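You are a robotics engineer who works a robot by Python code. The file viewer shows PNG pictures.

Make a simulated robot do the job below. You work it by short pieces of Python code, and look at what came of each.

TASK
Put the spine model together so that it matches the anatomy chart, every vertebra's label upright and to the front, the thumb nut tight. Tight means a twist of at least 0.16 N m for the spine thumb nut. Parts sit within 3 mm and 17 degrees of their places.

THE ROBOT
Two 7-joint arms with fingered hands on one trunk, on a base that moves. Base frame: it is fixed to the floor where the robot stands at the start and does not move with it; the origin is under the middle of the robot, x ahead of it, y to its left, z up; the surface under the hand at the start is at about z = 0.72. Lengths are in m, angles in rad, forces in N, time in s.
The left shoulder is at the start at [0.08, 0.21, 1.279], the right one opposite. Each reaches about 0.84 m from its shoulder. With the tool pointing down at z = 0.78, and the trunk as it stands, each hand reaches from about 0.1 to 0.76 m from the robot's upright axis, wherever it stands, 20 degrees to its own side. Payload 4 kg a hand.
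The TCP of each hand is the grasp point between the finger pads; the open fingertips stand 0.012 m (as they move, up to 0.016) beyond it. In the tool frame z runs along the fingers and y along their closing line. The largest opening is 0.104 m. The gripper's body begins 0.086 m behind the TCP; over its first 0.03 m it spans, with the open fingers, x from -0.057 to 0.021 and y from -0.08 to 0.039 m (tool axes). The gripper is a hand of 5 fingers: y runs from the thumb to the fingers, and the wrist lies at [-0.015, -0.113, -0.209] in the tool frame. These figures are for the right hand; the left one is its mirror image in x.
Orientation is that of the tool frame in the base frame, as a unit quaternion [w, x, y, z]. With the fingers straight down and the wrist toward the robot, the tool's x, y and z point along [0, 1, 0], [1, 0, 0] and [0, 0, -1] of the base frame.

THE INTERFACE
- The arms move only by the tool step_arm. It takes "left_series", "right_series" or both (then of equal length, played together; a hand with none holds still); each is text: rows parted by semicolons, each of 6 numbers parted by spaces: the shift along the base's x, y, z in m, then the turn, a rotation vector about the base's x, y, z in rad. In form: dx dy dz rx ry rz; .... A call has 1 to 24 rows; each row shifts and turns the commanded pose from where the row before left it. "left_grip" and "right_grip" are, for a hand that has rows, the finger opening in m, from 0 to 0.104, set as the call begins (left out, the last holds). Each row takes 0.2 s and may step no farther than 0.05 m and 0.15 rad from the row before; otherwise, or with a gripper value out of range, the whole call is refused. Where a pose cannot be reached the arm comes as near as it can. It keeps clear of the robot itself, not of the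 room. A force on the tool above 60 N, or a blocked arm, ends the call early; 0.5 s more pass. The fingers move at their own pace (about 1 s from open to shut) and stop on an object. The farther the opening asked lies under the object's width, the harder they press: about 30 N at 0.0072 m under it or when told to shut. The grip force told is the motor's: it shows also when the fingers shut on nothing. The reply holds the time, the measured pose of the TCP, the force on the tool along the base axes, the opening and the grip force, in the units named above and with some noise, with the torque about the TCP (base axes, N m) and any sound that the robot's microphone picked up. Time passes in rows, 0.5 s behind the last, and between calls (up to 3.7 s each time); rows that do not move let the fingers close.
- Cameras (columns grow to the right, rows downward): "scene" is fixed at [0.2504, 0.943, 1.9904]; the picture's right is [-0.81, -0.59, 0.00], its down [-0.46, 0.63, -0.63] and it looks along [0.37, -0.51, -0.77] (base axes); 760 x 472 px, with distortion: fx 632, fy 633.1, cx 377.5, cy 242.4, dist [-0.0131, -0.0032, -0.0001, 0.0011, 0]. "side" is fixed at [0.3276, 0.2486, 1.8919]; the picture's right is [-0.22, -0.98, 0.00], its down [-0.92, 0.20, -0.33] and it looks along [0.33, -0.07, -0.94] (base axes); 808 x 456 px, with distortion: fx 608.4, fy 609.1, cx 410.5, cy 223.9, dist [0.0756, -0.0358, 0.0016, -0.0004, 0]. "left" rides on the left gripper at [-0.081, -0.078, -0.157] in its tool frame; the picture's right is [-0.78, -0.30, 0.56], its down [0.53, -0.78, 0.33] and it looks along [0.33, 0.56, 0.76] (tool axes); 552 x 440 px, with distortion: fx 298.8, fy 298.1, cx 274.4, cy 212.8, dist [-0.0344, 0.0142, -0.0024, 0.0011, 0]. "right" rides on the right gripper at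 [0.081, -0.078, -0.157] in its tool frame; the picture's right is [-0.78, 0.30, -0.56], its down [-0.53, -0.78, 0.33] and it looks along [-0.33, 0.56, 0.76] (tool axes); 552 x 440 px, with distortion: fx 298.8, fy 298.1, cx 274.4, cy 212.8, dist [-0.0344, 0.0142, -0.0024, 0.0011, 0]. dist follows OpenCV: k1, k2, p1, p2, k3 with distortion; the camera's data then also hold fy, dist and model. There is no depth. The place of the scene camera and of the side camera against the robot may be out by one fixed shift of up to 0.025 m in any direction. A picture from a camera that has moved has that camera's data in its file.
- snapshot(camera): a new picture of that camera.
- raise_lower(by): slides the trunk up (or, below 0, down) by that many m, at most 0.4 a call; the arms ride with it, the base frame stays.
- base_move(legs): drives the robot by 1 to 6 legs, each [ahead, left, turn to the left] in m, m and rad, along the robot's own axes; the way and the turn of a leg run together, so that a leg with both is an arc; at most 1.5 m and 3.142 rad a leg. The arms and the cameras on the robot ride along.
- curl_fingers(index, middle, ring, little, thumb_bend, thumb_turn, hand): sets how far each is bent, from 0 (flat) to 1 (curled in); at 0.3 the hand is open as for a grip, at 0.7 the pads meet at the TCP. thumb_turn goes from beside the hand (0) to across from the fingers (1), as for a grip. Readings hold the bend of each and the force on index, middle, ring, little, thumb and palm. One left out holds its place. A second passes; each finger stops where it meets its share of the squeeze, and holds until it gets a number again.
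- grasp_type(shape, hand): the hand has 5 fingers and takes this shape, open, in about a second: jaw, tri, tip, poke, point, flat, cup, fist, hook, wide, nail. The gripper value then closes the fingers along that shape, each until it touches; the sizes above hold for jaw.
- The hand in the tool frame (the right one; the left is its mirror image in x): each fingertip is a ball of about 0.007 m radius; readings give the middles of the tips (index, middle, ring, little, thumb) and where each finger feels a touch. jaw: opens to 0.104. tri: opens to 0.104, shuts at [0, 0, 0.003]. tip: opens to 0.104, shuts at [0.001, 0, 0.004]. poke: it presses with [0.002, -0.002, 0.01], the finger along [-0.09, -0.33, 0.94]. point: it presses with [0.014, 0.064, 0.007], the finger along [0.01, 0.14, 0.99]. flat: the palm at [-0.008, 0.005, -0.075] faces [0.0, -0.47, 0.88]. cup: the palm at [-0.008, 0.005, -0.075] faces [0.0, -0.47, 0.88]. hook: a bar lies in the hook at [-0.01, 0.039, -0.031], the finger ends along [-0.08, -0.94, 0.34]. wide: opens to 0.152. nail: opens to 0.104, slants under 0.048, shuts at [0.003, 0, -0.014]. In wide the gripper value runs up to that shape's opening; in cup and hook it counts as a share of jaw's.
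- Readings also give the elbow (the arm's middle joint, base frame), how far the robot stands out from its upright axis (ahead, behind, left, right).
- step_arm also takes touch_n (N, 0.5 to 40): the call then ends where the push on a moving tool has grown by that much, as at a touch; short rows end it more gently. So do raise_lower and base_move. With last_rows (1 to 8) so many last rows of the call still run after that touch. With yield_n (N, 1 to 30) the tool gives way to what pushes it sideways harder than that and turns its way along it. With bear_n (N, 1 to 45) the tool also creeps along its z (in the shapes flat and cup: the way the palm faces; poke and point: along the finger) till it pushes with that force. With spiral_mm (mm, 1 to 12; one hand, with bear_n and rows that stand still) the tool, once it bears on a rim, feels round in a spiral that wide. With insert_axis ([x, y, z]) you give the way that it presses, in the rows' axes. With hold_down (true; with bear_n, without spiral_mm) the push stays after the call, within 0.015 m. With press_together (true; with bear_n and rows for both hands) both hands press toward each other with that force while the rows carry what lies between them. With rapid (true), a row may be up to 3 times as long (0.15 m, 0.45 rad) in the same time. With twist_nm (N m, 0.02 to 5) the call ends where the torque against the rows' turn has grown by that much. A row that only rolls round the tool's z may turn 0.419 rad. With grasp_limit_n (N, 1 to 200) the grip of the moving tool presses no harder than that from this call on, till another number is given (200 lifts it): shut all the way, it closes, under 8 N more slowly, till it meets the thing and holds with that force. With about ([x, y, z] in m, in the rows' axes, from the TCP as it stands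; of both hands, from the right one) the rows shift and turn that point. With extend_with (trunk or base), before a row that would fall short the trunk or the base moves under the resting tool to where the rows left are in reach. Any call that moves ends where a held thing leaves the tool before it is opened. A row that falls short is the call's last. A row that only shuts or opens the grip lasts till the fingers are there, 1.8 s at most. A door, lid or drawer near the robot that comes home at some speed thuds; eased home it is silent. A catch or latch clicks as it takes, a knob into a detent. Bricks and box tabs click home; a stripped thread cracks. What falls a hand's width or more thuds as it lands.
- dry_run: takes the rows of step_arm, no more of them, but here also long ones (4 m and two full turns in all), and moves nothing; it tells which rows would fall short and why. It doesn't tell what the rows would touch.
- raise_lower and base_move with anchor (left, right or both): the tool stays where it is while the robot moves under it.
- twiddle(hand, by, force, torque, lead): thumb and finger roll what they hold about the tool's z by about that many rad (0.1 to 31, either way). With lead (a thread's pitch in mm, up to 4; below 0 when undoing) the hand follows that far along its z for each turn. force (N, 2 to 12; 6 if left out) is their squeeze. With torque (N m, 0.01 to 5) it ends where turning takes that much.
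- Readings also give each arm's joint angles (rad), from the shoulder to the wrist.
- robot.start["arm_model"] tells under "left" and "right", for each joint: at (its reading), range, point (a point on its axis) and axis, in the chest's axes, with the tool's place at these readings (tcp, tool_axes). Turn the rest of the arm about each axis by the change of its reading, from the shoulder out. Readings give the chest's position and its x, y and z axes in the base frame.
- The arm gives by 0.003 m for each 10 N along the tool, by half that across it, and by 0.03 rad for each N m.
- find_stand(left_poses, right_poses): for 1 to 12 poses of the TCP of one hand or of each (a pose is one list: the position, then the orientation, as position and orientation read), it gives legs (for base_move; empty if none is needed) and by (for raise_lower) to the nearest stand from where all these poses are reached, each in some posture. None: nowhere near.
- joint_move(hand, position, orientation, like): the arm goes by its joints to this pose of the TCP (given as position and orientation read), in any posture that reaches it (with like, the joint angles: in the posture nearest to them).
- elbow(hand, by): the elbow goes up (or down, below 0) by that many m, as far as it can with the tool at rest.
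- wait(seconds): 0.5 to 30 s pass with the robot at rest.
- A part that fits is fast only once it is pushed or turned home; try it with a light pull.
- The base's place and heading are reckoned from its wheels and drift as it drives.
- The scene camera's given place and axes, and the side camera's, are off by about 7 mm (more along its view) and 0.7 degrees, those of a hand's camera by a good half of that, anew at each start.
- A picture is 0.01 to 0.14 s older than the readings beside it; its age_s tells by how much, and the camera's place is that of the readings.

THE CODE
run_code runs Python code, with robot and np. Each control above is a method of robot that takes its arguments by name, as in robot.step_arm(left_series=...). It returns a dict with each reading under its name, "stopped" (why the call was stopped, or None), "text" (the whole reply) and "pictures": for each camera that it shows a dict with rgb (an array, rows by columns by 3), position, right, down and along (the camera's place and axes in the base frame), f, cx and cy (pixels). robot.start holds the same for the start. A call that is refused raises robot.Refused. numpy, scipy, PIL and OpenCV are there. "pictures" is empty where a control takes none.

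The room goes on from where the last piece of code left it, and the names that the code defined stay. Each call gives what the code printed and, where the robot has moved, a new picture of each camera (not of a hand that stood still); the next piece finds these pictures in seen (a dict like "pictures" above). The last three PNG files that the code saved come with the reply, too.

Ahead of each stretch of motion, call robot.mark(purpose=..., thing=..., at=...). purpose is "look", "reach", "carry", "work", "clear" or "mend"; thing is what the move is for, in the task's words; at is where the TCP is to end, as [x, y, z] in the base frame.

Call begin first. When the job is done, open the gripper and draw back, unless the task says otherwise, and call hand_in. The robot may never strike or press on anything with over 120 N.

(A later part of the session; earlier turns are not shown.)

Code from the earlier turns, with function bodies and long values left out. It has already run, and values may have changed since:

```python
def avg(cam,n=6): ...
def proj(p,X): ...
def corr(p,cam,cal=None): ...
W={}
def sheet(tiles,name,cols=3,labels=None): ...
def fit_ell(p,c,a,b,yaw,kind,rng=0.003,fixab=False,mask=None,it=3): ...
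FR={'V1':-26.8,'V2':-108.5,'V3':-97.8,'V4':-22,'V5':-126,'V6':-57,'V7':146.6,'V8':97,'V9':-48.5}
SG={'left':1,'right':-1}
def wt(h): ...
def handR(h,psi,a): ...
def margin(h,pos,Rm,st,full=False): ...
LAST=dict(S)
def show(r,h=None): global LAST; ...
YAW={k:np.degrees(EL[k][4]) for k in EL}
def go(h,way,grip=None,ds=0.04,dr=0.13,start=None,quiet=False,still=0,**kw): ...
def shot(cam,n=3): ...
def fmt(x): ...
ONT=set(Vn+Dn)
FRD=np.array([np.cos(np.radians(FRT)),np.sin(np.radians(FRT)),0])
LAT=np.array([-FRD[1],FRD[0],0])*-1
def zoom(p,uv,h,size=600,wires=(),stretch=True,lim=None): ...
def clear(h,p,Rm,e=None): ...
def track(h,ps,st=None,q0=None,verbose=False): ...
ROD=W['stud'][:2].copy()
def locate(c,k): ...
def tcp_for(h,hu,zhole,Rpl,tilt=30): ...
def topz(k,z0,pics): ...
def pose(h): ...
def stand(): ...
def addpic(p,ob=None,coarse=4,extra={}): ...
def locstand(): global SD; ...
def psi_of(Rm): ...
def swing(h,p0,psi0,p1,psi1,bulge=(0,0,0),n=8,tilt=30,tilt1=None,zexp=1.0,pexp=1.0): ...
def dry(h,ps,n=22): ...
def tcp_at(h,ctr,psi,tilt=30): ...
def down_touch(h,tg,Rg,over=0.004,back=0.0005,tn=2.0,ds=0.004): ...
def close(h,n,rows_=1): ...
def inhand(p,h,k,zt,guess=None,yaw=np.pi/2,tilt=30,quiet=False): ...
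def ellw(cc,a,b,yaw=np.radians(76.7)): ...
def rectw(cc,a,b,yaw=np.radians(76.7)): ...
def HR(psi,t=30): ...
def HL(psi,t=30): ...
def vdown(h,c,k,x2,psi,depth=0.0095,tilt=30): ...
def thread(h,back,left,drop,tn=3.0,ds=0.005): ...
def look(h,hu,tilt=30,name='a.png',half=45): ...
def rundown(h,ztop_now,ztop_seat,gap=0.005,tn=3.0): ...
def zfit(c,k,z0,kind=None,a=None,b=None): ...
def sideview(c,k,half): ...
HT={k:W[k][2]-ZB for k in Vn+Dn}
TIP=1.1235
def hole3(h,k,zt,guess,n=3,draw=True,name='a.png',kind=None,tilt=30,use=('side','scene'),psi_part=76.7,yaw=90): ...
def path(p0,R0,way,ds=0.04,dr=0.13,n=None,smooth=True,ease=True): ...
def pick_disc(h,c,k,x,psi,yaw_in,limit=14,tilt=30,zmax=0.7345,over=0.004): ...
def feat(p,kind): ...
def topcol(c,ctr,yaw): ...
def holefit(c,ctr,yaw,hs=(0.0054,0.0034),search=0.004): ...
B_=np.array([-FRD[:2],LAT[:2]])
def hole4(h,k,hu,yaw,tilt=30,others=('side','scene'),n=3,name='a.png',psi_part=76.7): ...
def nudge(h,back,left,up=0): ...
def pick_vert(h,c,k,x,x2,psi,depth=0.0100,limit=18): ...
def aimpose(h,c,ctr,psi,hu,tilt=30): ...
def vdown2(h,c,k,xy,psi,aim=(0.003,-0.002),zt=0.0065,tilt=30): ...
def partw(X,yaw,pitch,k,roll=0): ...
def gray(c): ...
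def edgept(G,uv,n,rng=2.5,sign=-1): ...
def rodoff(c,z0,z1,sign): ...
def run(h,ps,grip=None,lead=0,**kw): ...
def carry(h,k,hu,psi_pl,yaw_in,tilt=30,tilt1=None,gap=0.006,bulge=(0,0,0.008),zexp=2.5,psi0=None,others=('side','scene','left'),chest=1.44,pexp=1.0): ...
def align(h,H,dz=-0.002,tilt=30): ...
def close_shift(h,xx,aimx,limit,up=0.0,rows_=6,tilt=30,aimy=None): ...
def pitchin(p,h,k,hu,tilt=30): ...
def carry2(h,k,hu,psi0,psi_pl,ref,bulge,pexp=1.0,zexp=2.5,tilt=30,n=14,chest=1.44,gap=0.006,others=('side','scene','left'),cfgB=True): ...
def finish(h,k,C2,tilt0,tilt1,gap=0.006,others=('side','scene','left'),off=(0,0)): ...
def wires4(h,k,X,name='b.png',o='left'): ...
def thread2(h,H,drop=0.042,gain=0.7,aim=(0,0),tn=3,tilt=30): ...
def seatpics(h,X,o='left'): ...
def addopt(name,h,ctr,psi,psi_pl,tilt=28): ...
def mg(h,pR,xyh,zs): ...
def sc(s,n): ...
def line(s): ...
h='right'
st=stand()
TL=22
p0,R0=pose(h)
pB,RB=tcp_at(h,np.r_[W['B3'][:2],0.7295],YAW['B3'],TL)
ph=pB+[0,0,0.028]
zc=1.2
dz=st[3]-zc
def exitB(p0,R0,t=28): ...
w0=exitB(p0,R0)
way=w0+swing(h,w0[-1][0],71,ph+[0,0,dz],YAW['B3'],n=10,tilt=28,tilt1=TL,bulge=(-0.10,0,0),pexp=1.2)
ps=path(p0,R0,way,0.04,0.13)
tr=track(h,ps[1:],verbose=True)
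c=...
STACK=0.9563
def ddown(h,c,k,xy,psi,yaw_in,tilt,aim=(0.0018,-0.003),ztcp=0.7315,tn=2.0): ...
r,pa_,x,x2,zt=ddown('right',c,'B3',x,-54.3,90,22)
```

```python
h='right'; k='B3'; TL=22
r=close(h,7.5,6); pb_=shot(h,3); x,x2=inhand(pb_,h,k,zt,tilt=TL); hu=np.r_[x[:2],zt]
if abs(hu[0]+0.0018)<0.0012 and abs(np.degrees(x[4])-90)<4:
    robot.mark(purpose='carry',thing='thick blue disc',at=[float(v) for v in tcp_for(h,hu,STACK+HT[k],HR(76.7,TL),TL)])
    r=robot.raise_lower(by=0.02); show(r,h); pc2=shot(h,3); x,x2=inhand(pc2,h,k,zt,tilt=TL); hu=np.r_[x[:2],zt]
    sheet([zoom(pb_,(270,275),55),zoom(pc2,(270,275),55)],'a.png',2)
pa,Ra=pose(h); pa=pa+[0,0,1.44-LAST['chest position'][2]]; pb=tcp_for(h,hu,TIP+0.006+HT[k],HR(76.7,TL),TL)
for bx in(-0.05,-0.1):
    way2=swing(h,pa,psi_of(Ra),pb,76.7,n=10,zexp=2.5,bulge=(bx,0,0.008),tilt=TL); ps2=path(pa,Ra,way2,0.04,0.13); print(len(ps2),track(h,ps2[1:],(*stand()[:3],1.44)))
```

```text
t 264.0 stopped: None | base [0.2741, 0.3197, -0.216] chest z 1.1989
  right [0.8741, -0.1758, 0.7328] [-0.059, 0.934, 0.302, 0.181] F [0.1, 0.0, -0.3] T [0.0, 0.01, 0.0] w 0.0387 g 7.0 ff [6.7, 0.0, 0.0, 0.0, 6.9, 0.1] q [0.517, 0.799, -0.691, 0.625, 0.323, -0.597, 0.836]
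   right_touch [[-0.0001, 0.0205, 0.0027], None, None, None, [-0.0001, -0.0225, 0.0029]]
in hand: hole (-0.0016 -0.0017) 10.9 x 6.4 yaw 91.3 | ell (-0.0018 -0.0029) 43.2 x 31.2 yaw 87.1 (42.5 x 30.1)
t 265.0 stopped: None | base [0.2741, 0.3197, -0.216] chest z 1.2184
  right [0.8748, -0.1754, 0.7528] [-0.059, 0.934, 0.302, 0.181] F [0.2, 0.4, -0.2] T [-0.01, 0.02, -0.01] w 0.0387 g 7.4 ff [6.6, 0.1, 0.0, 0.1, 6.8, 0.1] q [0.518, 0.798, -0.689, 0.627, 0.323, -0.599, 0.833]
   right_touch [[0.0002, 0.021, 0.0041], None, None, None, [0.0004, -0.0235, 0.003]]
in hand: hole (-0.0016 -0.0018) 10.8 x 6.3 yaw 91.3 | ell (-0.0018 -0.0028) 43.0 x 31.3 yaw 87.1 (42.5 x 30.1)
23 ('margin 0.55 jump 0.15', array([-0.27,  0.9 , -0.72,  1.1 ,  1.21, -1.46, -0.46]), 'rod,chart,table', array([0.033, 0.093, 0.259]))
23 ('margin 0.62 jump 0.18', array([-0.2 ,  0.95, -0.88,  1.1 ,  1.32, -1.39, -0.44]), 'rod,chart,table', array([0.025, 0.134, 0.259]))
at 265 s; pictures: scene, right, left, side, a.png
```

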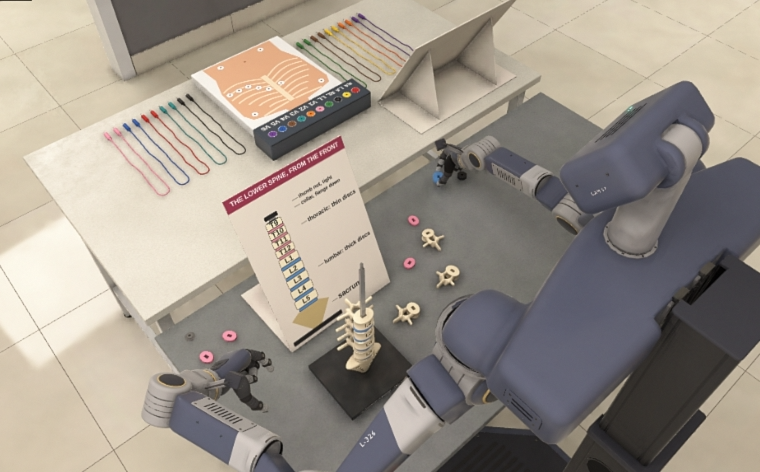

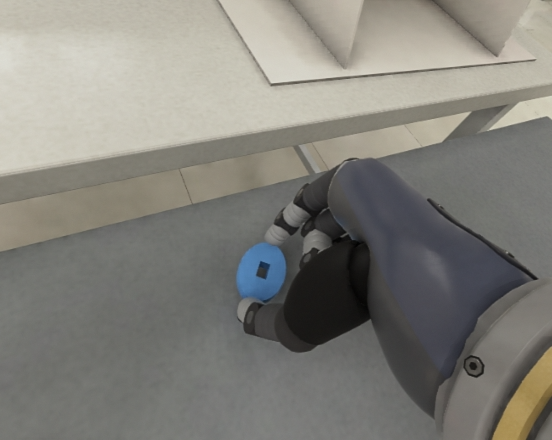

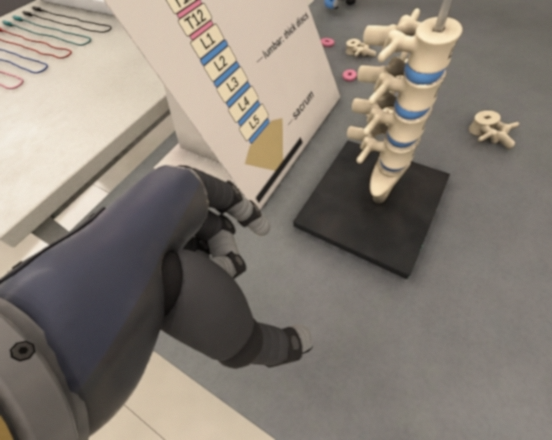

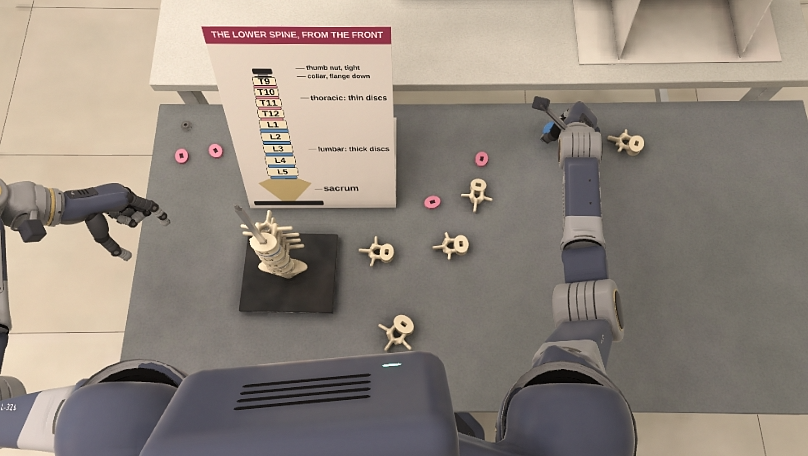

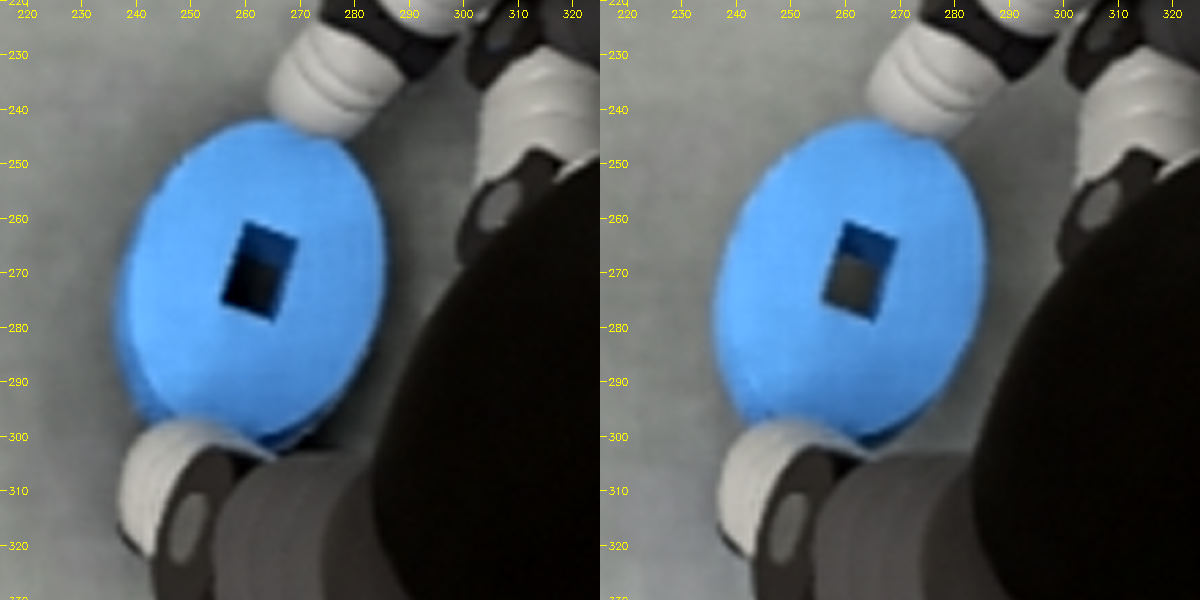

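```python
def carry(h,k,hu,psi_pl,yaw_in,tilt=30,tilt1=None,gap=0.006,bulge=(0,0,0.008),zexp=2.5,psi0=None,others=('side','scene','left'),chest=1.44,pexp=1.0,off=(0,0)):
    tilt1=tilt if tilt1 is None else tilt1
    if abs(chest-LAST['chest position'][2])>0.005:
        r=robot.raise_lower(by=float(chest-LAST['chest position'][2])); show(r,h)
        if r['stopped']: return None
    p_=shot(h,2); x,x2=inhand(p_,h,k,hu[2],guess=tuple(hu[:2]),yaw=np.radians(yaw_in),tilt=tilt); xx=x
    if np.linalg.norm(xx[:2]-hu[:2])>0.0013: print('SHIFTED'); sheet([zoom(p_,(270,275),60)],'a.png',1); return None
    hu=np.r_[xx[:2],hu[2]]; ONT.discard(k)
    pa,Ra=pose(h); pb=tcp_for(h,hu,TIP+gap+HT[k],handR(h,psi_pl,tilt1),tilt1)-FRD*off[0]/1000+LAT*off[1]/1000
    r=go(h,swing(h,pa,psi_of(Ra) if psi0 is None else psi0,pb,psi_pl,n=10,zexp=zexp,bulge=bulge,tilt=tilt,tilt1=tilt1,pexp=pexp))
    if r['stopped']: return None
    return hole4(h,k,hu,yaw_in,tilt=tilt1,others=others)
H=carry('right','B3',hu,75.5,91,tilt=22,bulge=(-0.08,0,0.008))
```

```text
t 268.3 stopped: None | base [0.2741, 0.3197, -0.216] chest z 1.4414
  right [0.8758, -0.176, 0.9755] [-0.059, 0.934, 0.302, 0.181] F [0.2, 0.1, -0.3] T [-0.02, -0.03, -0.02] w 0.0383 g 7.3 ff [6.3, 0.1, 0.1, 0.0, 6.3, 0.0] q [0.518, 0.799, -0.689, 0.627, 0.323, -0.599, 0.833]
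   right_touch [[-0.0001, 0.0195, 0.0036], None, None, None, [0.001, -0.0232, 0.0037]]
in hand: hole (-0.0020 -0.0019) 11.0 x 6.9 yaw 89.3 | ell (-0.0024 -0.0031) 43.1 x 31.1 yaw 85.7 (42.5 x 30.1)
t 273.6 stopped: None | base [0.2741, 0.3197, -0.216] chest z 1.4406
  right [0.6788, 0.4223, 1.1436] [-0.191, 0.121, 0.974, 0.023] F [-0.6, -0.7, -0.2] T [0.01, -0.02, -0.02] w 0.0387 g 3.1 ff [3.1, 0.1, 0.0, 0.1, 3.0, 0.1] q [-0.159, 0.965, -0.962, 1.147, 1.37, -1.344, -0.398]
   right_touch [[0.0012, 0.0203, 0.004], None, None, None, [-0.0002, -0.0238, 0.0022]]
in hand (-0.0021 -0.0024) 11.2 x 7.3 yaw 91.6 e0.06 | by hand cam: back,left [-1.4  0.6] z 1.1397 yaw off 0.4 []
    side [-1.3  1.5] score 74 e0.05
    scene [-1.8  1.9] score 62 e0.04
    left [-1.3  2.2] score 58 e0.06
ALL back,left [-1.3  1.4] z 1.1391
at 274 s; pictures: scene, right, left, side
```

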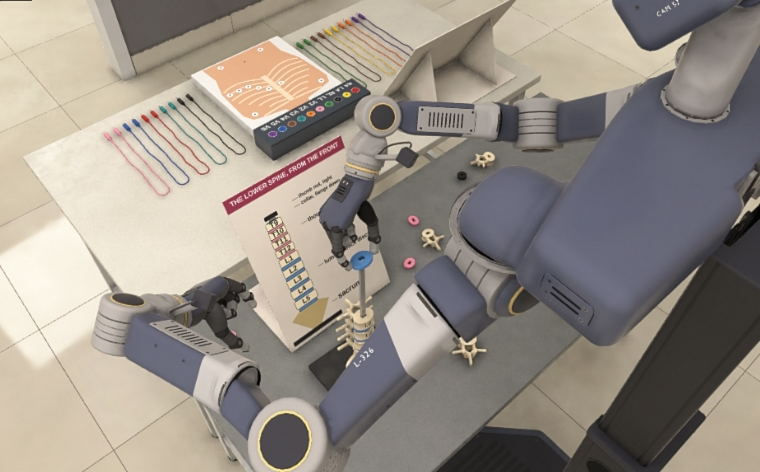

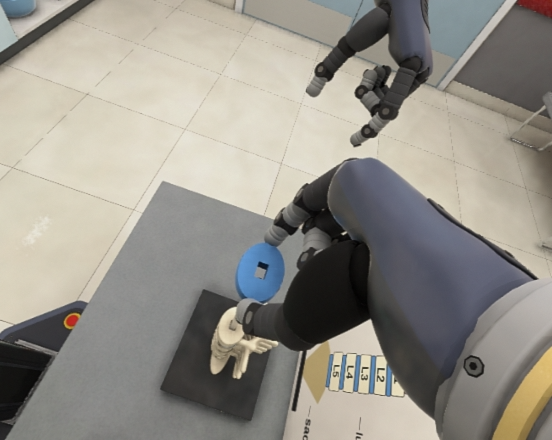

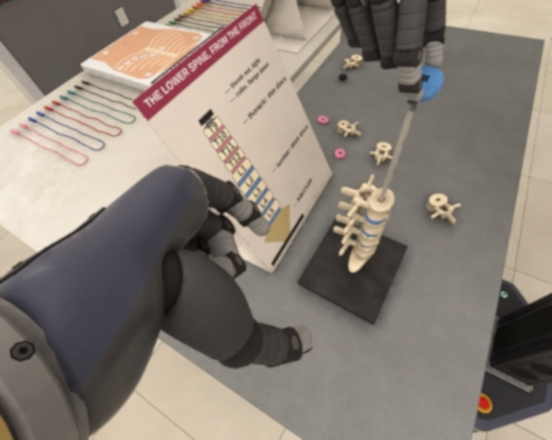

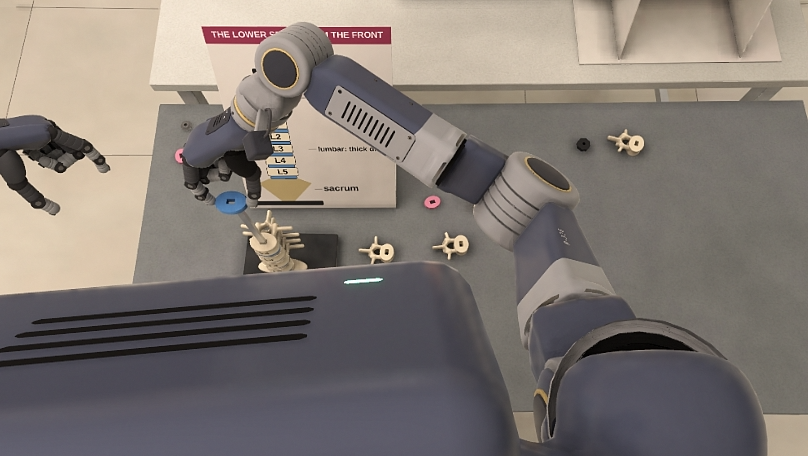

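```python
r,hw=thread2('right',H,gain=1.0,aim=(-0.1,-0.3),tilt=22,tn=2.5,drop=0.040)
```

```text
t 275.6 stopped: stopped in row 7 (right hand): the force on the tool changed by as much as was asked; the commanded pose now lies on the row's line, as far along as the tool got | base [0.2741, 0.3197, -0.216] chest z 1.4404
  right [0.6792, 0.4182, 1.1204] [-0.191, 0.121, 0.974, 0.023] F [0.4, -0.1, 0.3] T [0.05, -0.02, -0.03] w 0.0395 g 4.3 ff [4.0, 0.0, 0.1, 0.1, 4.0, 0.0] q [-0.143, 0.934, -0.993, 1.124, 1.372, -1.306, -0.443]
   right_touch [[-0.0007, 0.0202, 0.0044], None, None, None, [-0.0001, -0.023, 0.003]]
down 0.023199999999999665
hole top [0.6758 0.414  1.1163] back,left mm [-0.3 -3.2]
at 276 s; pictures: scene, right, side, a.png
```

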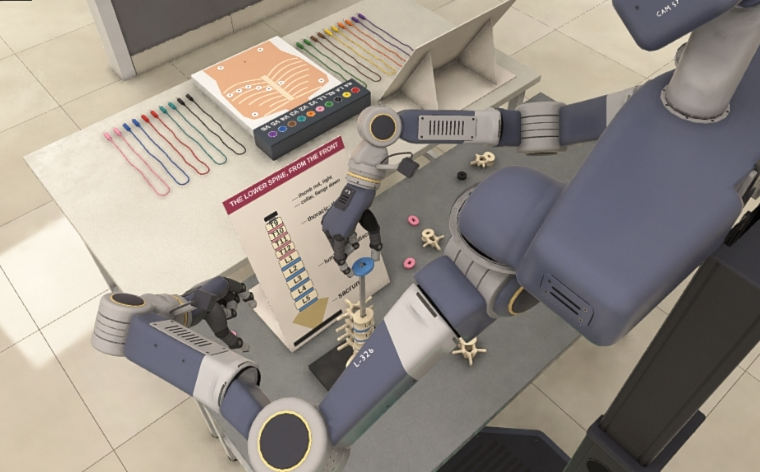

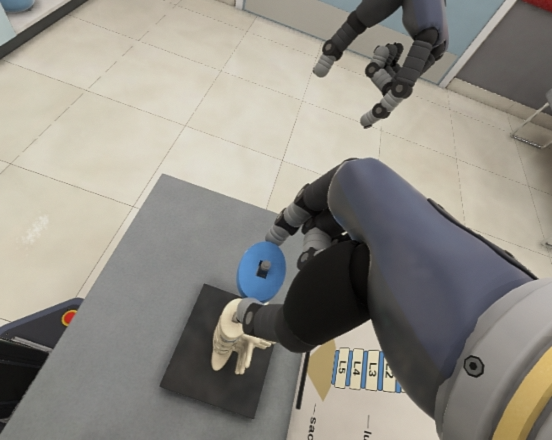

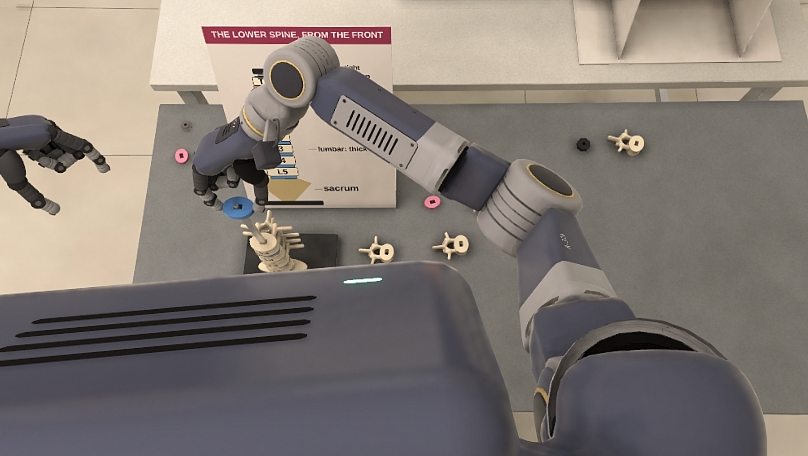

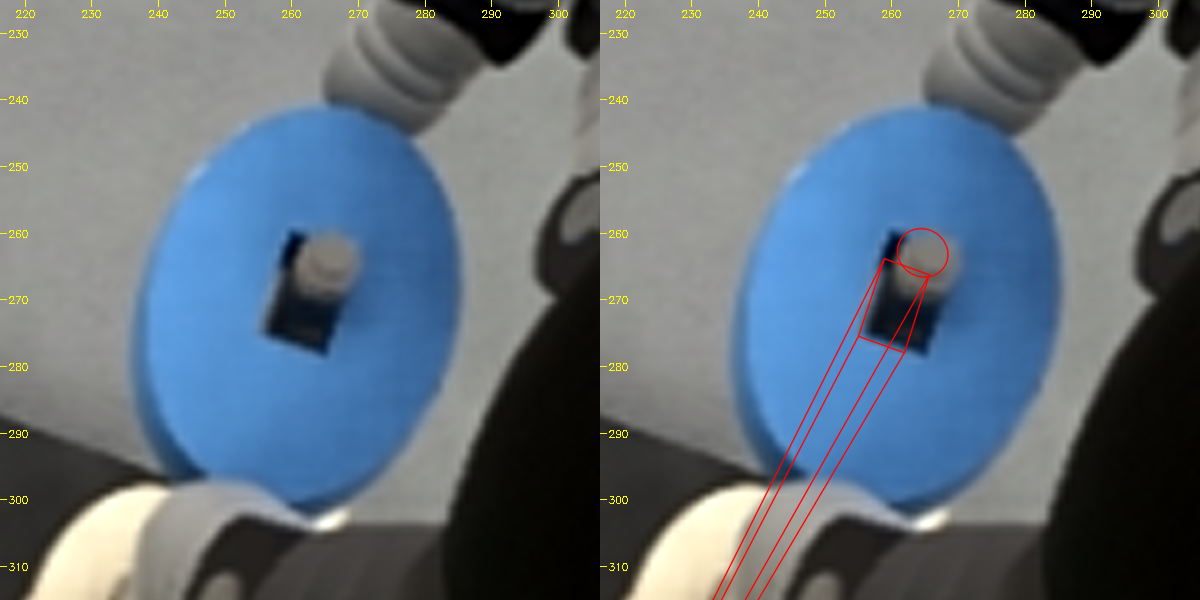

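```python
ps_=corr(avg('side',8),'side'); pc_=corr(avg('scene',8),'scene')
for c_ in(ps_,pc_):
    x2,e,n=fit_ell(c_,[*ROD,1.1165],0.0212,0.0153,np.radians(76.7),'B',0.003,fixab=True); print((B_@(x2[:2]-ROD)*1000).round(1),fmt(x2))
p,Rm=pose('right'); d=LAT*0.0018-FRD*0.0004
r=go('right',[(p+d*0.5+[0,0,0.002],Rm),(p+d+[0,0,0.0015],Rm),(p+d+[0,0,-0.018],Rm)],ds=0.003,touch_n=2.5); print('down',p[2]-r['right_position'][2],(B_@(pose('right')[0]-p)[:2]*1000).round(1))
hu=H['hu']+[0,0.0005,0]; hw=look('right',hu,tilt=22)
```

```text
[-0.3 -2.2] (0.6761 0.4150) 42.4 x 30.6 yaw 75.5
[-2.2 -1.3] (0.6744 0.4164) 41.8 x 30.6 yaw 80.5
t 277.6 stopped: None | base [0.2741, 0.3197, -0.216] chest z 1.4405
  right [0.6799, 0.4204, 1.1016] [-0.191, 0.121, 0.974, 0.024] F [0.5, 1.3, 0.9] T [0.0, 0.0, -0.03] w 0.0377 g 4.0 ff [4.4, 0.0, 0.0, 0.0, 3.6, 0.0] q [-0.157, 0.913, -0.993, 1.084, 1.367, -1.279, -0.483]
   right_touch [[0.0003, 0.0202, 0.0041], None, None, None, [-0.001, -0.0237, 0.0031]]
down 0.018799999999999928 [0.2 2.3]
hole top [0.6768 0.4168 1.0977] back,left mm [ 0.  -0.3]
at 278 s; pictures: scene, right, side, a.png
```

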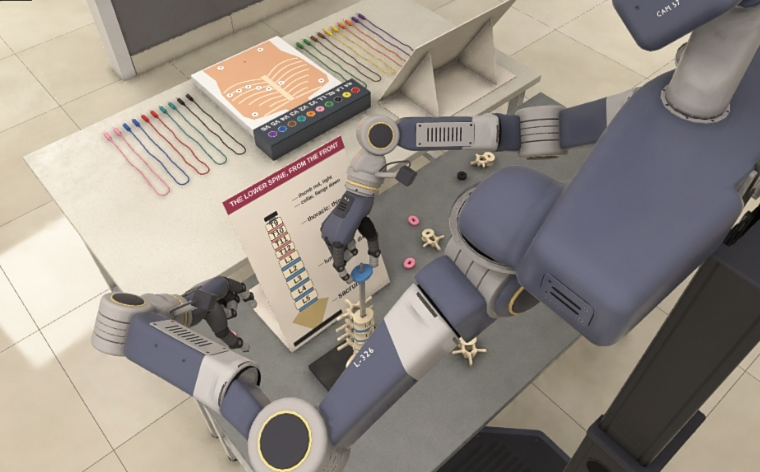

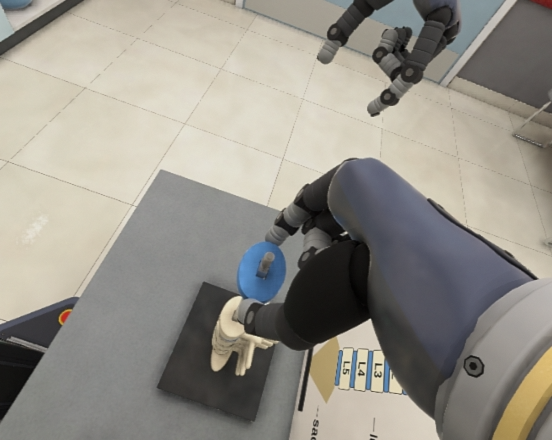

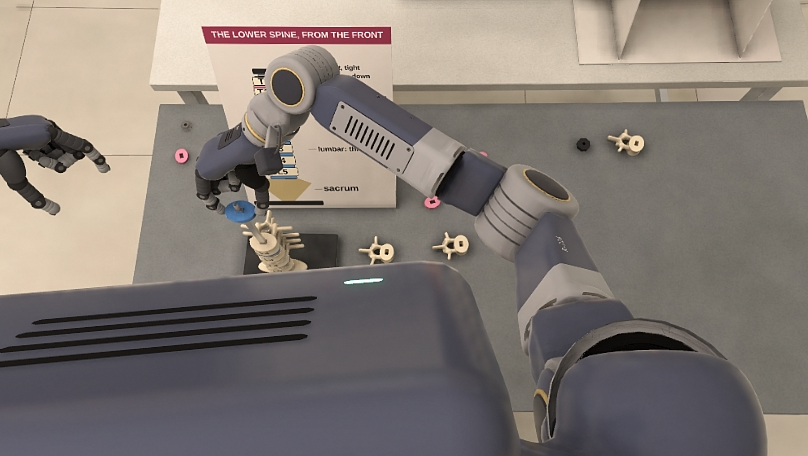

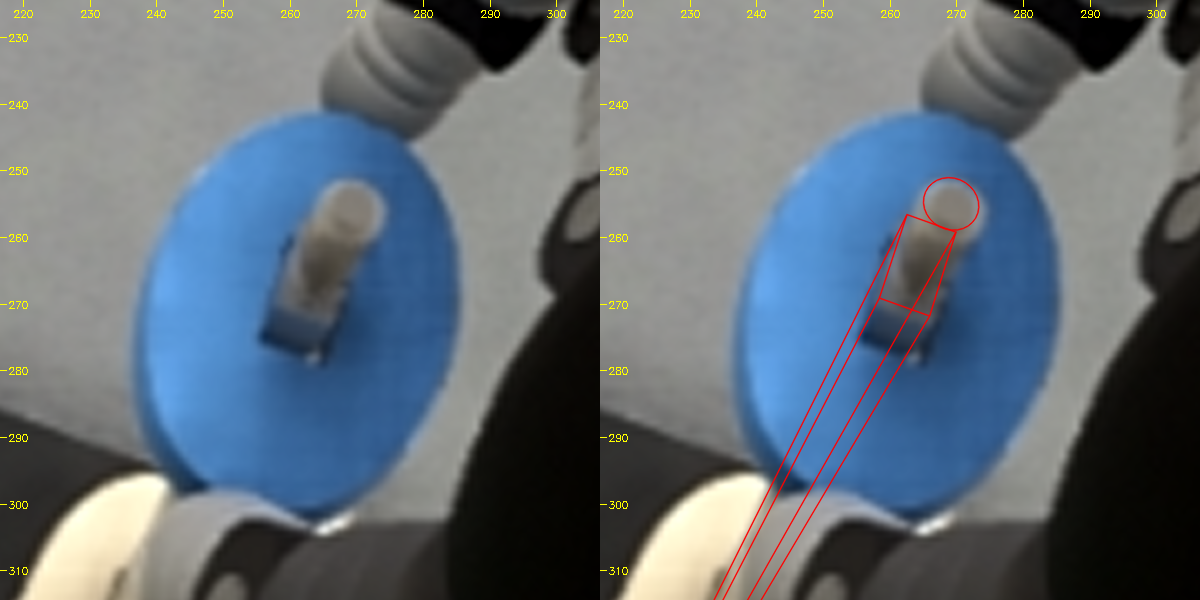

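```python
r=nudge('right',0.7,0.2)
r=rundown('right',hw[2],STACK+HT['B3'],tn=2.5)
seatpics('right',np.r_[ROD,STACK+HT['B3']])
st=stand()
for tl in(20,22,26):
    pV,RV=tcp_at(h,W['V9']+[0,0,-0.010],FR['V9']-90,tl)
    for z in (1.15,1.2,1.25,1.3,1.35): print(tl,z,margin(h,pV,RV,(*st[:3],z),True))
    print(clear(h,pV,RV),pV+RV@wt(h))
```

```text
t 278.3 stopped: None | base [0.2741, 0.3197, -0.216] chest z 1.4405
  right [0.6806, 0.4212, 1.1021] [-0.191, 0.121, 0.974, 0.023] F [0.3, 0.3, 0.2] T [-0.01, -0.01, -0.01] w 0.0376 g 3.3 ff [4.0, 0.1, 0.0, 0.0, 4.1, 0.0] q [-0.161, 0.915, -0.991, 1.077, 1.367, -1.278, -0.487]
   right_touch [[0.0001, 0.0207, 0.0041], None, None, None, [0.0003, -0.0244, 0.0028]]
clearance at the seat [0.0095 0.1665 0.2499] other arm [0.1877 0.2    0.2674] chest then 1.3094638194252448
t 280.3 stopped: None | base [0.2741, 0.3197, -0.216] chest z 1.314
  right [0.6808, 0.4202, 0.9767] [-0.19, 0.121, 0.974, 0.024] F [0.6, 0.5, -0.6] T [0.03, -0.02, -0.05] w 0.0384 g 7.2 ff [7.0, 0.1, 0.0, 0.0, 6.1, 0.1] q [-0.155, 0.916, -0.998, 1.082, 1.37, -1.276, -0.485]
   right_touch [[0.0017, 0.0202, 0.004], None, None, None, [-0.0004, -0.0225, 0.0033]]
t 281.6 stopped: the force on the tool changed by as much as was asked; the commanded pose is now the measured one | base [0.2741, 0.3197, -0.216] chest z 1.3077
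  right [0.6806, 0.4198, 0.9715] [-0.191, 0.121, 0.974, 0.023] F [1.1, 0.4, 0.8] T [-0.02, 0.02, -0.03] w 0.0386 g 7.9 ff [7.0, 0.1, 0.0, 0.1, 6.0, 0.1] q [-0.155, 0.918, -1.0, 1.08, 1.374, -1.278, -0.483]
   right_touch [[0.001, 0.0194, 0.004], None, None, None, [0.0013, -0.0228, 0.0029]]
top of part at 0.967135001559366 expected 0.966698820984611
20 1.15 (np.float64(0.11082663471393639), array([-0.1894,  1.1015, -1.8846,  1.4321,  1.3966, -1.8963, -2.1966]), array([0.5735, 0.0697, 1.0198]))
20 1.2 (np.float64(0.15790574373549693), array([-0.2095,  0.9739, -1.8788,  1.2947,  1.2611, -1.8492, -2.2725]), array([0.5551, 0.0753, 1.0364]))
20 1.25 (np.float64(0.253925841826238), array([-0.267 ,  0.8887, -1.8907,  1.1256,  1.1982, -1.7532, -2.3452]), array([0.5413, 0.0892, 1.0657]))
20 1.3 (np.float64(0.35642360382376737), array([-0.3603,  0.8017, -1.8633,  0.915 ,  1.1524, -1.6507, -2.4308]), array([0.524 , 0.1088, 1.0955]))
20 1.35 (np.float64(0.3851805679749598), array([-0.5387,  0.7567, -1.8894,  0.6352,  1.2582, -1.4951, -2.5276]), array([0.5098, 0.145 , 1.1362]))
[0.0619 0.2114 0.0152] [0.5602 0.3555 0.9275]
22 1.15 (np.float64(0.09779871895598147), array([-0.2111,  1.0962, -1.8868,  1.4223,  1.3864, -1.9093, -2.1684]), array([0.5733, 0.0755, 1.0184]))
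22 1.2 (np.float64(0.14582658437230234), array([-0.2324,  0.9687, -1.8793,  1.2831,  1.2504, -1.8613, -2.2449]), array([0.5547, 0.081 , 1.0351]))
22 1.25 (np.float64(0.24268482933581148), array([-0.2918,  0.8834, -1.8889,  1.1116,  1.1875, -1.7644, -2.3178]), array([0.5405, 0.095 , 1.0645]))
22 1.3 (np.float64(0.34648787497845035), array([-0.3884,  0.7964, -1.8582,  0.8976,  1.1415, -1.6606, -2.404 ]), array([0.5224, 0.1148, 1.0943]))
22 1.35 (np.float64(0.360788994701728), array([-0.5727,  0.7503, -1.879 ,  0.6108,  1.2477, -1.5042, -2.5029]), array([0.5067, 0.1514, 1.1347]))
[0.0637 0.2119 0.0149] [0.5557 0.3606 0.9243]
26 1.15 (np.float64(0.07091668165209808), array([-0.2547,  1.0843, -1.891 ,  1.3993,  1.3669, -1.9362, -2.1144]), array([0.5725, 0.0873, 1.0153]))
26 1.2 (np.float64(0.12092167865268011), array([-0.279 ,  0.9573, -1.8792,  1.2558,  1.23  , -1.8862, -2.1925]), array([0.5533, 0.0926, 1.0322]))
26 1.25 (np.float64(0.21951412630886402), array([-0.343 ,  0.8718, -1.8836,  1.079 ,  1.167 , -1.7876, -2.2664]), array([0.5381, 0.1068, 1.0617]))
26 1.3 (np.float64(0.3526535855488988), array([-0.4596,  0.8124, -1.8999,  0.8567,  1.1852, -1.6545, -2.3426]), array([0.5243, 0.1314, 1.0984]))
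26 1.35 (np.float64(0.3020621858181177), array([-0.6473,  0.7361, -1.8523,  0.5521,  1.2277, -1.5226, -2.4598]), array([0.499 , 0.1648, 1.1314]))
[0.068  0.2131 0.0143] [0.547  0.3704 0.9174]
at 282 s; pictures: scene, right, left, side, a.png
```

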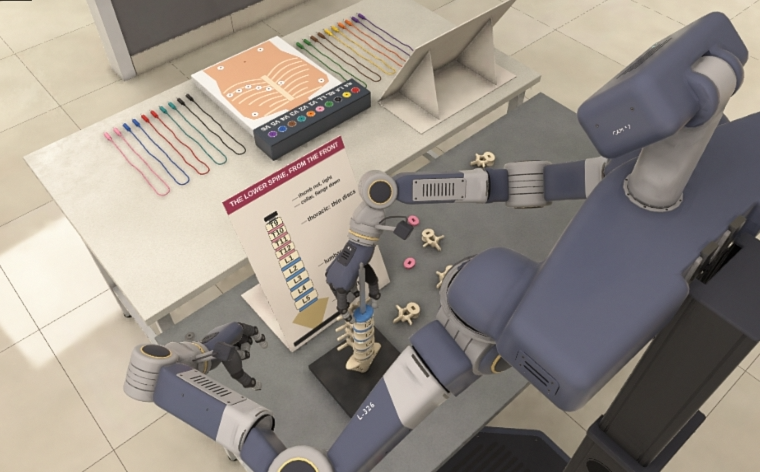

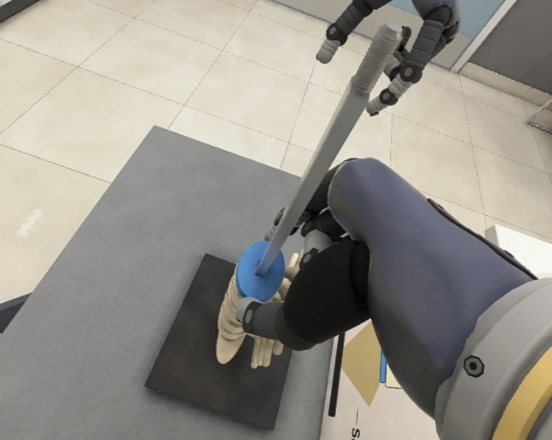

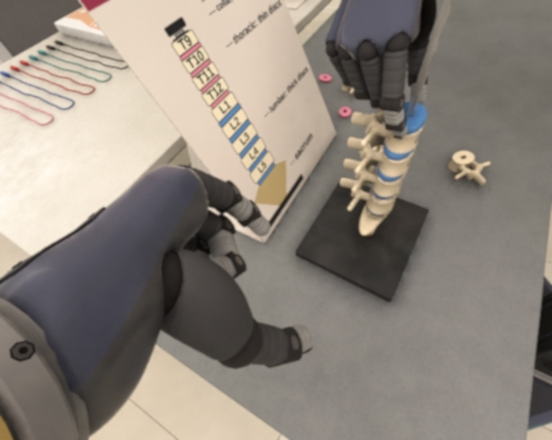

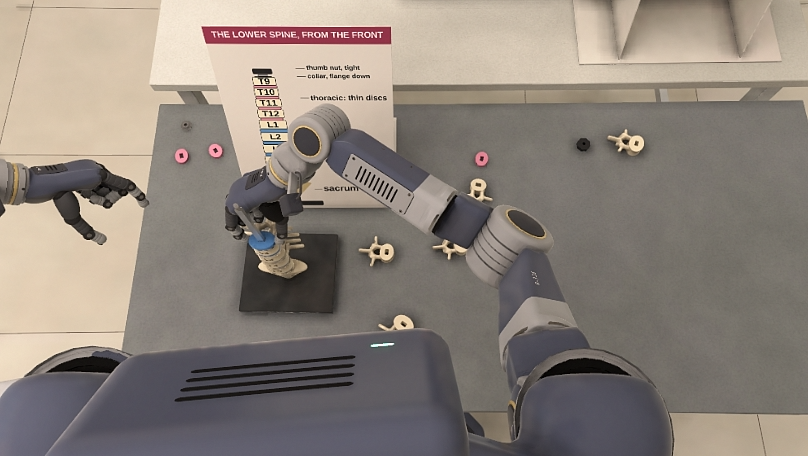

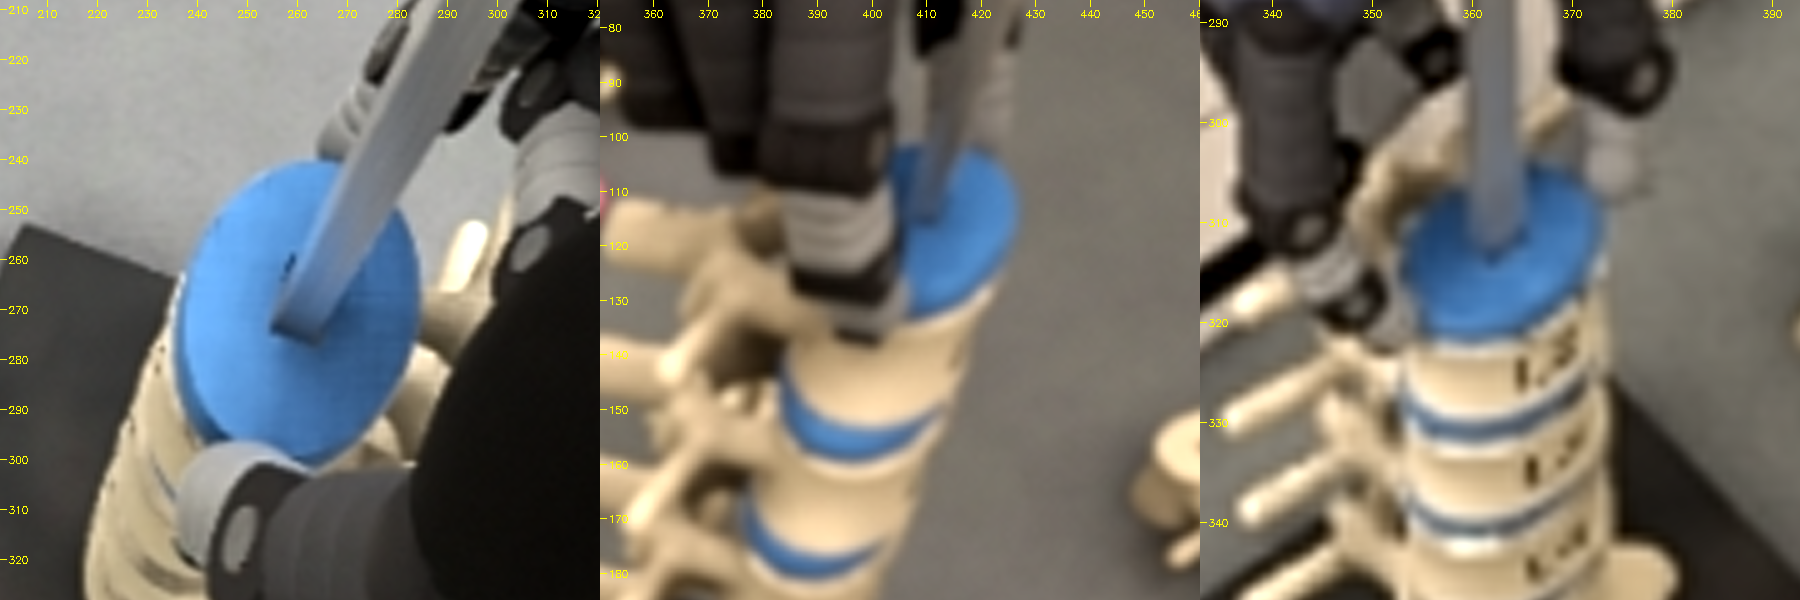

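```python
STACK=0.9666; h='right'; st=stand(); TL=22
p0,R0=pose(h); psv=FR['V9']-90+360; pV,RV=tcp_at(h,W['V9']+[0,0,-0.010],psv,TL); ph=pV+[0,0,0.034]
w0=[(p0+[0,0,0.012]-FRD*0.004,R0),(p0+[0,0,0.022]-FRD*0.024,R0),(p0+[0,0,0.024]-FRD*0.034-LAT*0.03,R0),(p0+[0,0,0.02]-FRD*0.026-LAT*0.085,HR(80,TL))]
for bl in [(0.0,-0.08,0.0),(0.02,-0.11,0.0)]:
    way=w0+swing(h,w0[-1][0],80,ph,psv,n=10,tilt=TL,bulge=bl)
    ps=path(p0,R0,way,0.04,0.135); tr=track(h,ps[1:],verbose=(bl[0]==0)); print(len(ps),tr); print(dry(h,ps))
print(track(h,[(pV+[0,0,z],RV) for z in(0.034,0)],None,tr[1]))
pa=pV+[0,0,1.44-st[3]]; pb=tcp_for(h,np.array([-0.0025,-0.003,0.007]),TIP+0.006+HT['V9'],HR(76.7,TL),TL)
for bl in [(0.0,-0.08,0.008),(0,-0.12,0.008)]:
    way2=swing(h,pa,psv,pb,76.7,n=12,zexp=2.5,bulge=bl,tilt=TL); ps2=path(pa,RV,way2,0.045,0.14); print(len(ps2),track(h,ps2[1:],(*st[:3],1.44),tr[1],verbose=(bl[1]==-0.08)))
```

```text
[0.686 0.416 0.981] [-0.18  0.95 -0.97  1.04  1.38 -1.3  -0.49] [0.54 0.07 1.12] [0.015 0.165 0.259]
[0.697 0.404 0.991] [-0.16  0.97 -0.95  1.02  1.39 -1.34 -0.51] [0.54 0.07 1.13] [0.025 0.157 0.269]
[0.699 0.372 0.994] [-0.08  0.96 -0.96  1.07  1.41 -1.39 -0.55] [0.54 0.05 1.13] [0.02  0.149 0.273]
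[0.686 0.339 0.99 ] [ 0.02  0.93 -0.99  1.14  1.43 -1.45 -0.61] [0.53 0.03 1.12] [0.027 0.147 0.269]
[0.664 0.314 0.981] [ 0.08  0.9  -1.02  1.18  1.45 -1.53 -0.72] [0.52 0.01 1.11] [0.043 0.148 0.26 ]
[0.639 0.295 0.97 ] [ 0.13  0.86 -1.05  1.22  1.46 -1.61 -0.82] [0.51 0.01 1.1 ] [0.068 0.15  0.249]
[0.615 0.277 0.958] [ 0.19  0.86 -1.16  1.26  1.51 -1.64 -0.92] [ 0.5  -0.01  1.11] [0.086 0.154 0.237]
[0.593 0.259 0.946] [ 0.25  0.87 -1.27  1.29  1.55 -1.67 -1.03] [ 0.5  -0.02  1.11] [0.105 0.158 0.225]
[0.573 0.242 0.934] [ 0.29  0.88 -1.37  1.31  1.58 -1.69 -1.13] [ 0.49 -0.03  1.11] [0.125 0.163 0.213]
[0.555 0.225 0.922] [ 0.32  0.94 -1.53  1.33  1.66 -1.66 -1.23] [ 0.5  -0.05  1.13] [0.146 0.167 0.201]
[0.54  0.209 0.911] [ 0.34  0.96 -1.62  1.35  1.67 -1.67 -1.34] [ 0.5  -0.05  1.14] [0.161 0.172 0.189]
[0.528 0.195 0.899] [ 0.34  0.98 -1.7   1.36  1.67 -1.67 -1.44] [ 0.51 -0.05  1.14] [0.156 0.178 0.178]
[0.518 0.183 0.887] [ 0.32  1.   -1.78  1.37  1.67 -1.67 -1.53] [ 0.51 -0.05  1.15] [0.15  0.183 0.166]
[0.51  0.172 0.875] [ 0.29  1.02 -1.86  1.37  1.66 -1.65 -1.62] [ 0.52 -0.05  1.16] [0.142 0.189 0.154]
[0.505 0.164 0.863] [ 0.25  1.04 -1.93  1.36  1.65 -1.64 -1.71] [ 0.53 -0.04  1.16] [0.133 0.196 0.142]
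[0.503 0.159 0.851] [ 0.21  1.02 -1.95  1.35  1.59 -1.66 -1.79] [ 0.53 -0.03  1.16] [0.123 0.203 0.13 ]
[0.502 0.157 0.839] [ 0.15  1.04 -2.01  1.33  1.59 -1.63 -1.87] [ 0.54 -0.01  1.16] [0.113 0.21  0.118]
[0.504 0.158 0.828] [ 0.09  1.01 -2.02  1.31  1.53 -1.64 -1.94] [0.55 0.   1.16] [0.102 0.218 0.106]
[0.507 0.163 0.816] [ 0.02  0.99 -2.03  1.27  1.48 -1.65 -2.01] [0.55 0.02 1.15] [0.091 0.226 0.095]
[0.512 0.171 0.804] [-0.07  0.97 -2.03  1.22  1.43 -1.66 -2.09] [0.55 0.04 1.15] [0.08  0.231 0.083]
[0.518 0.184 0.792] [-0.16  0.95 -2.02  1.16  1.38 -1.66 -2.17] [0.55 0.06 1.14] [0.071 0.225 0.071]
[0.525 0.201 0.78 ] [-0.27  0.92 -2.    1.09  1.33 -1.66 -2.26] [0.55 0.09 1.13] [0.065 0.221 0.059]
[0.53  0.212 0.773] [-0.34  0.91 -1.99  1.04  1.3  -1.65 -2.31] [0.55 0.11 1.13] [0.064 0.219 0.052]
[0.532 0.216 0.77 ] [-0.36  0.91 -1.98  1.02  1.29 -1.65 -2.33] [0.55 0.11 1.13] [0.064 0.219 0.049]
25 ('margin 0.32 jump 0.15', array([-0.36,  0.91, -1.98,  1.02,  1.29, -1.65, -2.33]), 'rod,chart,table', array([0.015, 0.147, 0.049]))
every row is in reach
25 ('margin 0.32 jump 0.17', array([-0.38,  0.94, -2.03,  1.02,  1.35, -1.62, -2.32]), 'rod,chart,table', array([0.015, 0.143, 0.049]))
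every row is in reach
('margin 0.39 jump 0.16', array([-0.45,  0.86, -2.01,  0.86,  1.33, -1.56, -2.39]), 'rod,chart,table', array([0.064, 0.212, 0.015]))
[0.529 0.212 0.879] [-0.4   0.89 -2.02  0.92  1.35 -1.58 -2.35] [0.54 0.12 1.26] [0.063 0.262 0.158]
[0.523 0.203 0.902] [-0.31  0.94 -2.05  1.04  1.4  -1.6  -2.25] [0.55 0.1  1.27] [0.064 0.273 0.181]
[0.515 0.192 0.937] [-0.19  1.01 -2.06  1.19  1.47 -1.63 -2.13] [0.56 0.07 1.29] [0.067 0.289 0.216]
[0.508 0.185 0.968] [-0.1   1.07 -2.05  1.31  1.55 -1.65 -2.01] [0.57 0.05 1.3 ] [0.075 0.304 0.247]
[0.502 0.182 0.996] [-0.02  1.12 -2.03  1.39  1.63 -1.66 -1.9 ] [0.57 0.03 1.32] [0.089 0.308 0.275]
[0.498 0.182 1.022] [ 0.04  1.17 -2.    1.45  1.71 -1.66 -1.8 ] [0.57 0.01 1.33] [0.106 0.307 0.301]
[0.496 0.186 1.045] [ 0.09  1.22 -1.97  1.5   1.79 -1.64 -1.7 ] [ 0.57 -0.01  1.34] [0.123 0.306 0.324]
[0.496 0.194 1.065] [ 0.12  1.26 -1.94  1.52  1.87 -1.62 -1.6 ] [ 0.57 -0.02  1.35] [0.139 0.304 0.344]
[0.498 0.204 1.083] [ 0.15  1.29 -1.9   1.54  1.94 -1.6  -1.51] [ 0.57 -0.03  1.36] [0.154 0.302 0.362]
[0.503 0.218 1.099] [ 0.17  1.32 -1.87  1.54  2.   -1.56 -1.42] [ 0.57 -0.03  1.37] [0.166 0.301 0.378]
[0.51  0.233 1.112] [ 0.17  1.34 -1.84  1.52  2.06 -1.52 -1.33] [ 0.57 -0.03  1.38] [0.163 0.3   0.391]
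[0.52  0.25  1.123] [ 0.17  1.36 -1.82  1.51  2.11 -1.46 -1.24] [ 0.57 -0.03  1.38] [0.154 0.298 0.402]
[0.533 0.27  1.131] [ 0.17  1.38 -1.8   1.48  2.14 -1.41 -1.15] [ 0.57 -0.03  1.39] [0.137 0.296 0.41 ]
[0.548 0.29  1.138] [ 0.15  1.39 -1.78  1.44  2.17 -1.35 -1.07] [ 0.57 -0.03  1.39] [0.116 0.293 0.417]
[0.566 0.312 1.143] [ 0.13  1.4  -1.76  1.4   2.19 -1.28 -0.98] [ 0.58 -0.02  1.39] [0.095 0.29  0.422]
[0.586 0.334 1.146] [ 0.1   1.41 -1.75  1.35  2.2  -1.21 -0.89] [ 0.58 -0.02  1.39] [0.076 0.286 0.425]
[0.608 0.356 1.148] [ 0.07  1.41 -1.74  1.3   2.2  -1.14 -0.8 ] [ 0.58 -0.01  1.39] [0.059 0.281 0.427]
[0.632 0.378 1.149] [ 0.02  1.41 -1.73  1.23  2.19 -1.07 -0.71] [0.59 0.01 1.39] [0.037 0.276 0.427]
[0.657 0.401 1.148] [-0.03  1.41 -1.72  1.16  2.17 -1.   -0.61] [0.59 0.02 1.39] [0.028 0.271 0.427]
[0.673 0.414 1.147] [-0.06  1.41 -1.72  1.12  2.16 -0.96 -0.55] [0.59 0.03 1.39] [0.035 0.263 0.426]
[0.68  0.419 1.147] [-0.07  1.41 -1.71  1.1   2.15 -0.94 -0.52] [0.59 0.03 1.39] [0.036 0.259 0.426]
22 ('margin 0.35 jump 0.15', array([-0.07,  1.41, -1.71,  1.1 ,  2.15, -0.94, -0.52]), 'rod,chart,table', array([0.028, 0.259, 0.158]))
22 ('margin 0.33 jump 0.17', array([-0.07,  1.41, -1.71,  1.1 ,  2.15, -0.94, -0.52]), 'rod,chart,table', array([0.025, 0.259, 0.158]))
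at 282 s; pictures: scene, side
```

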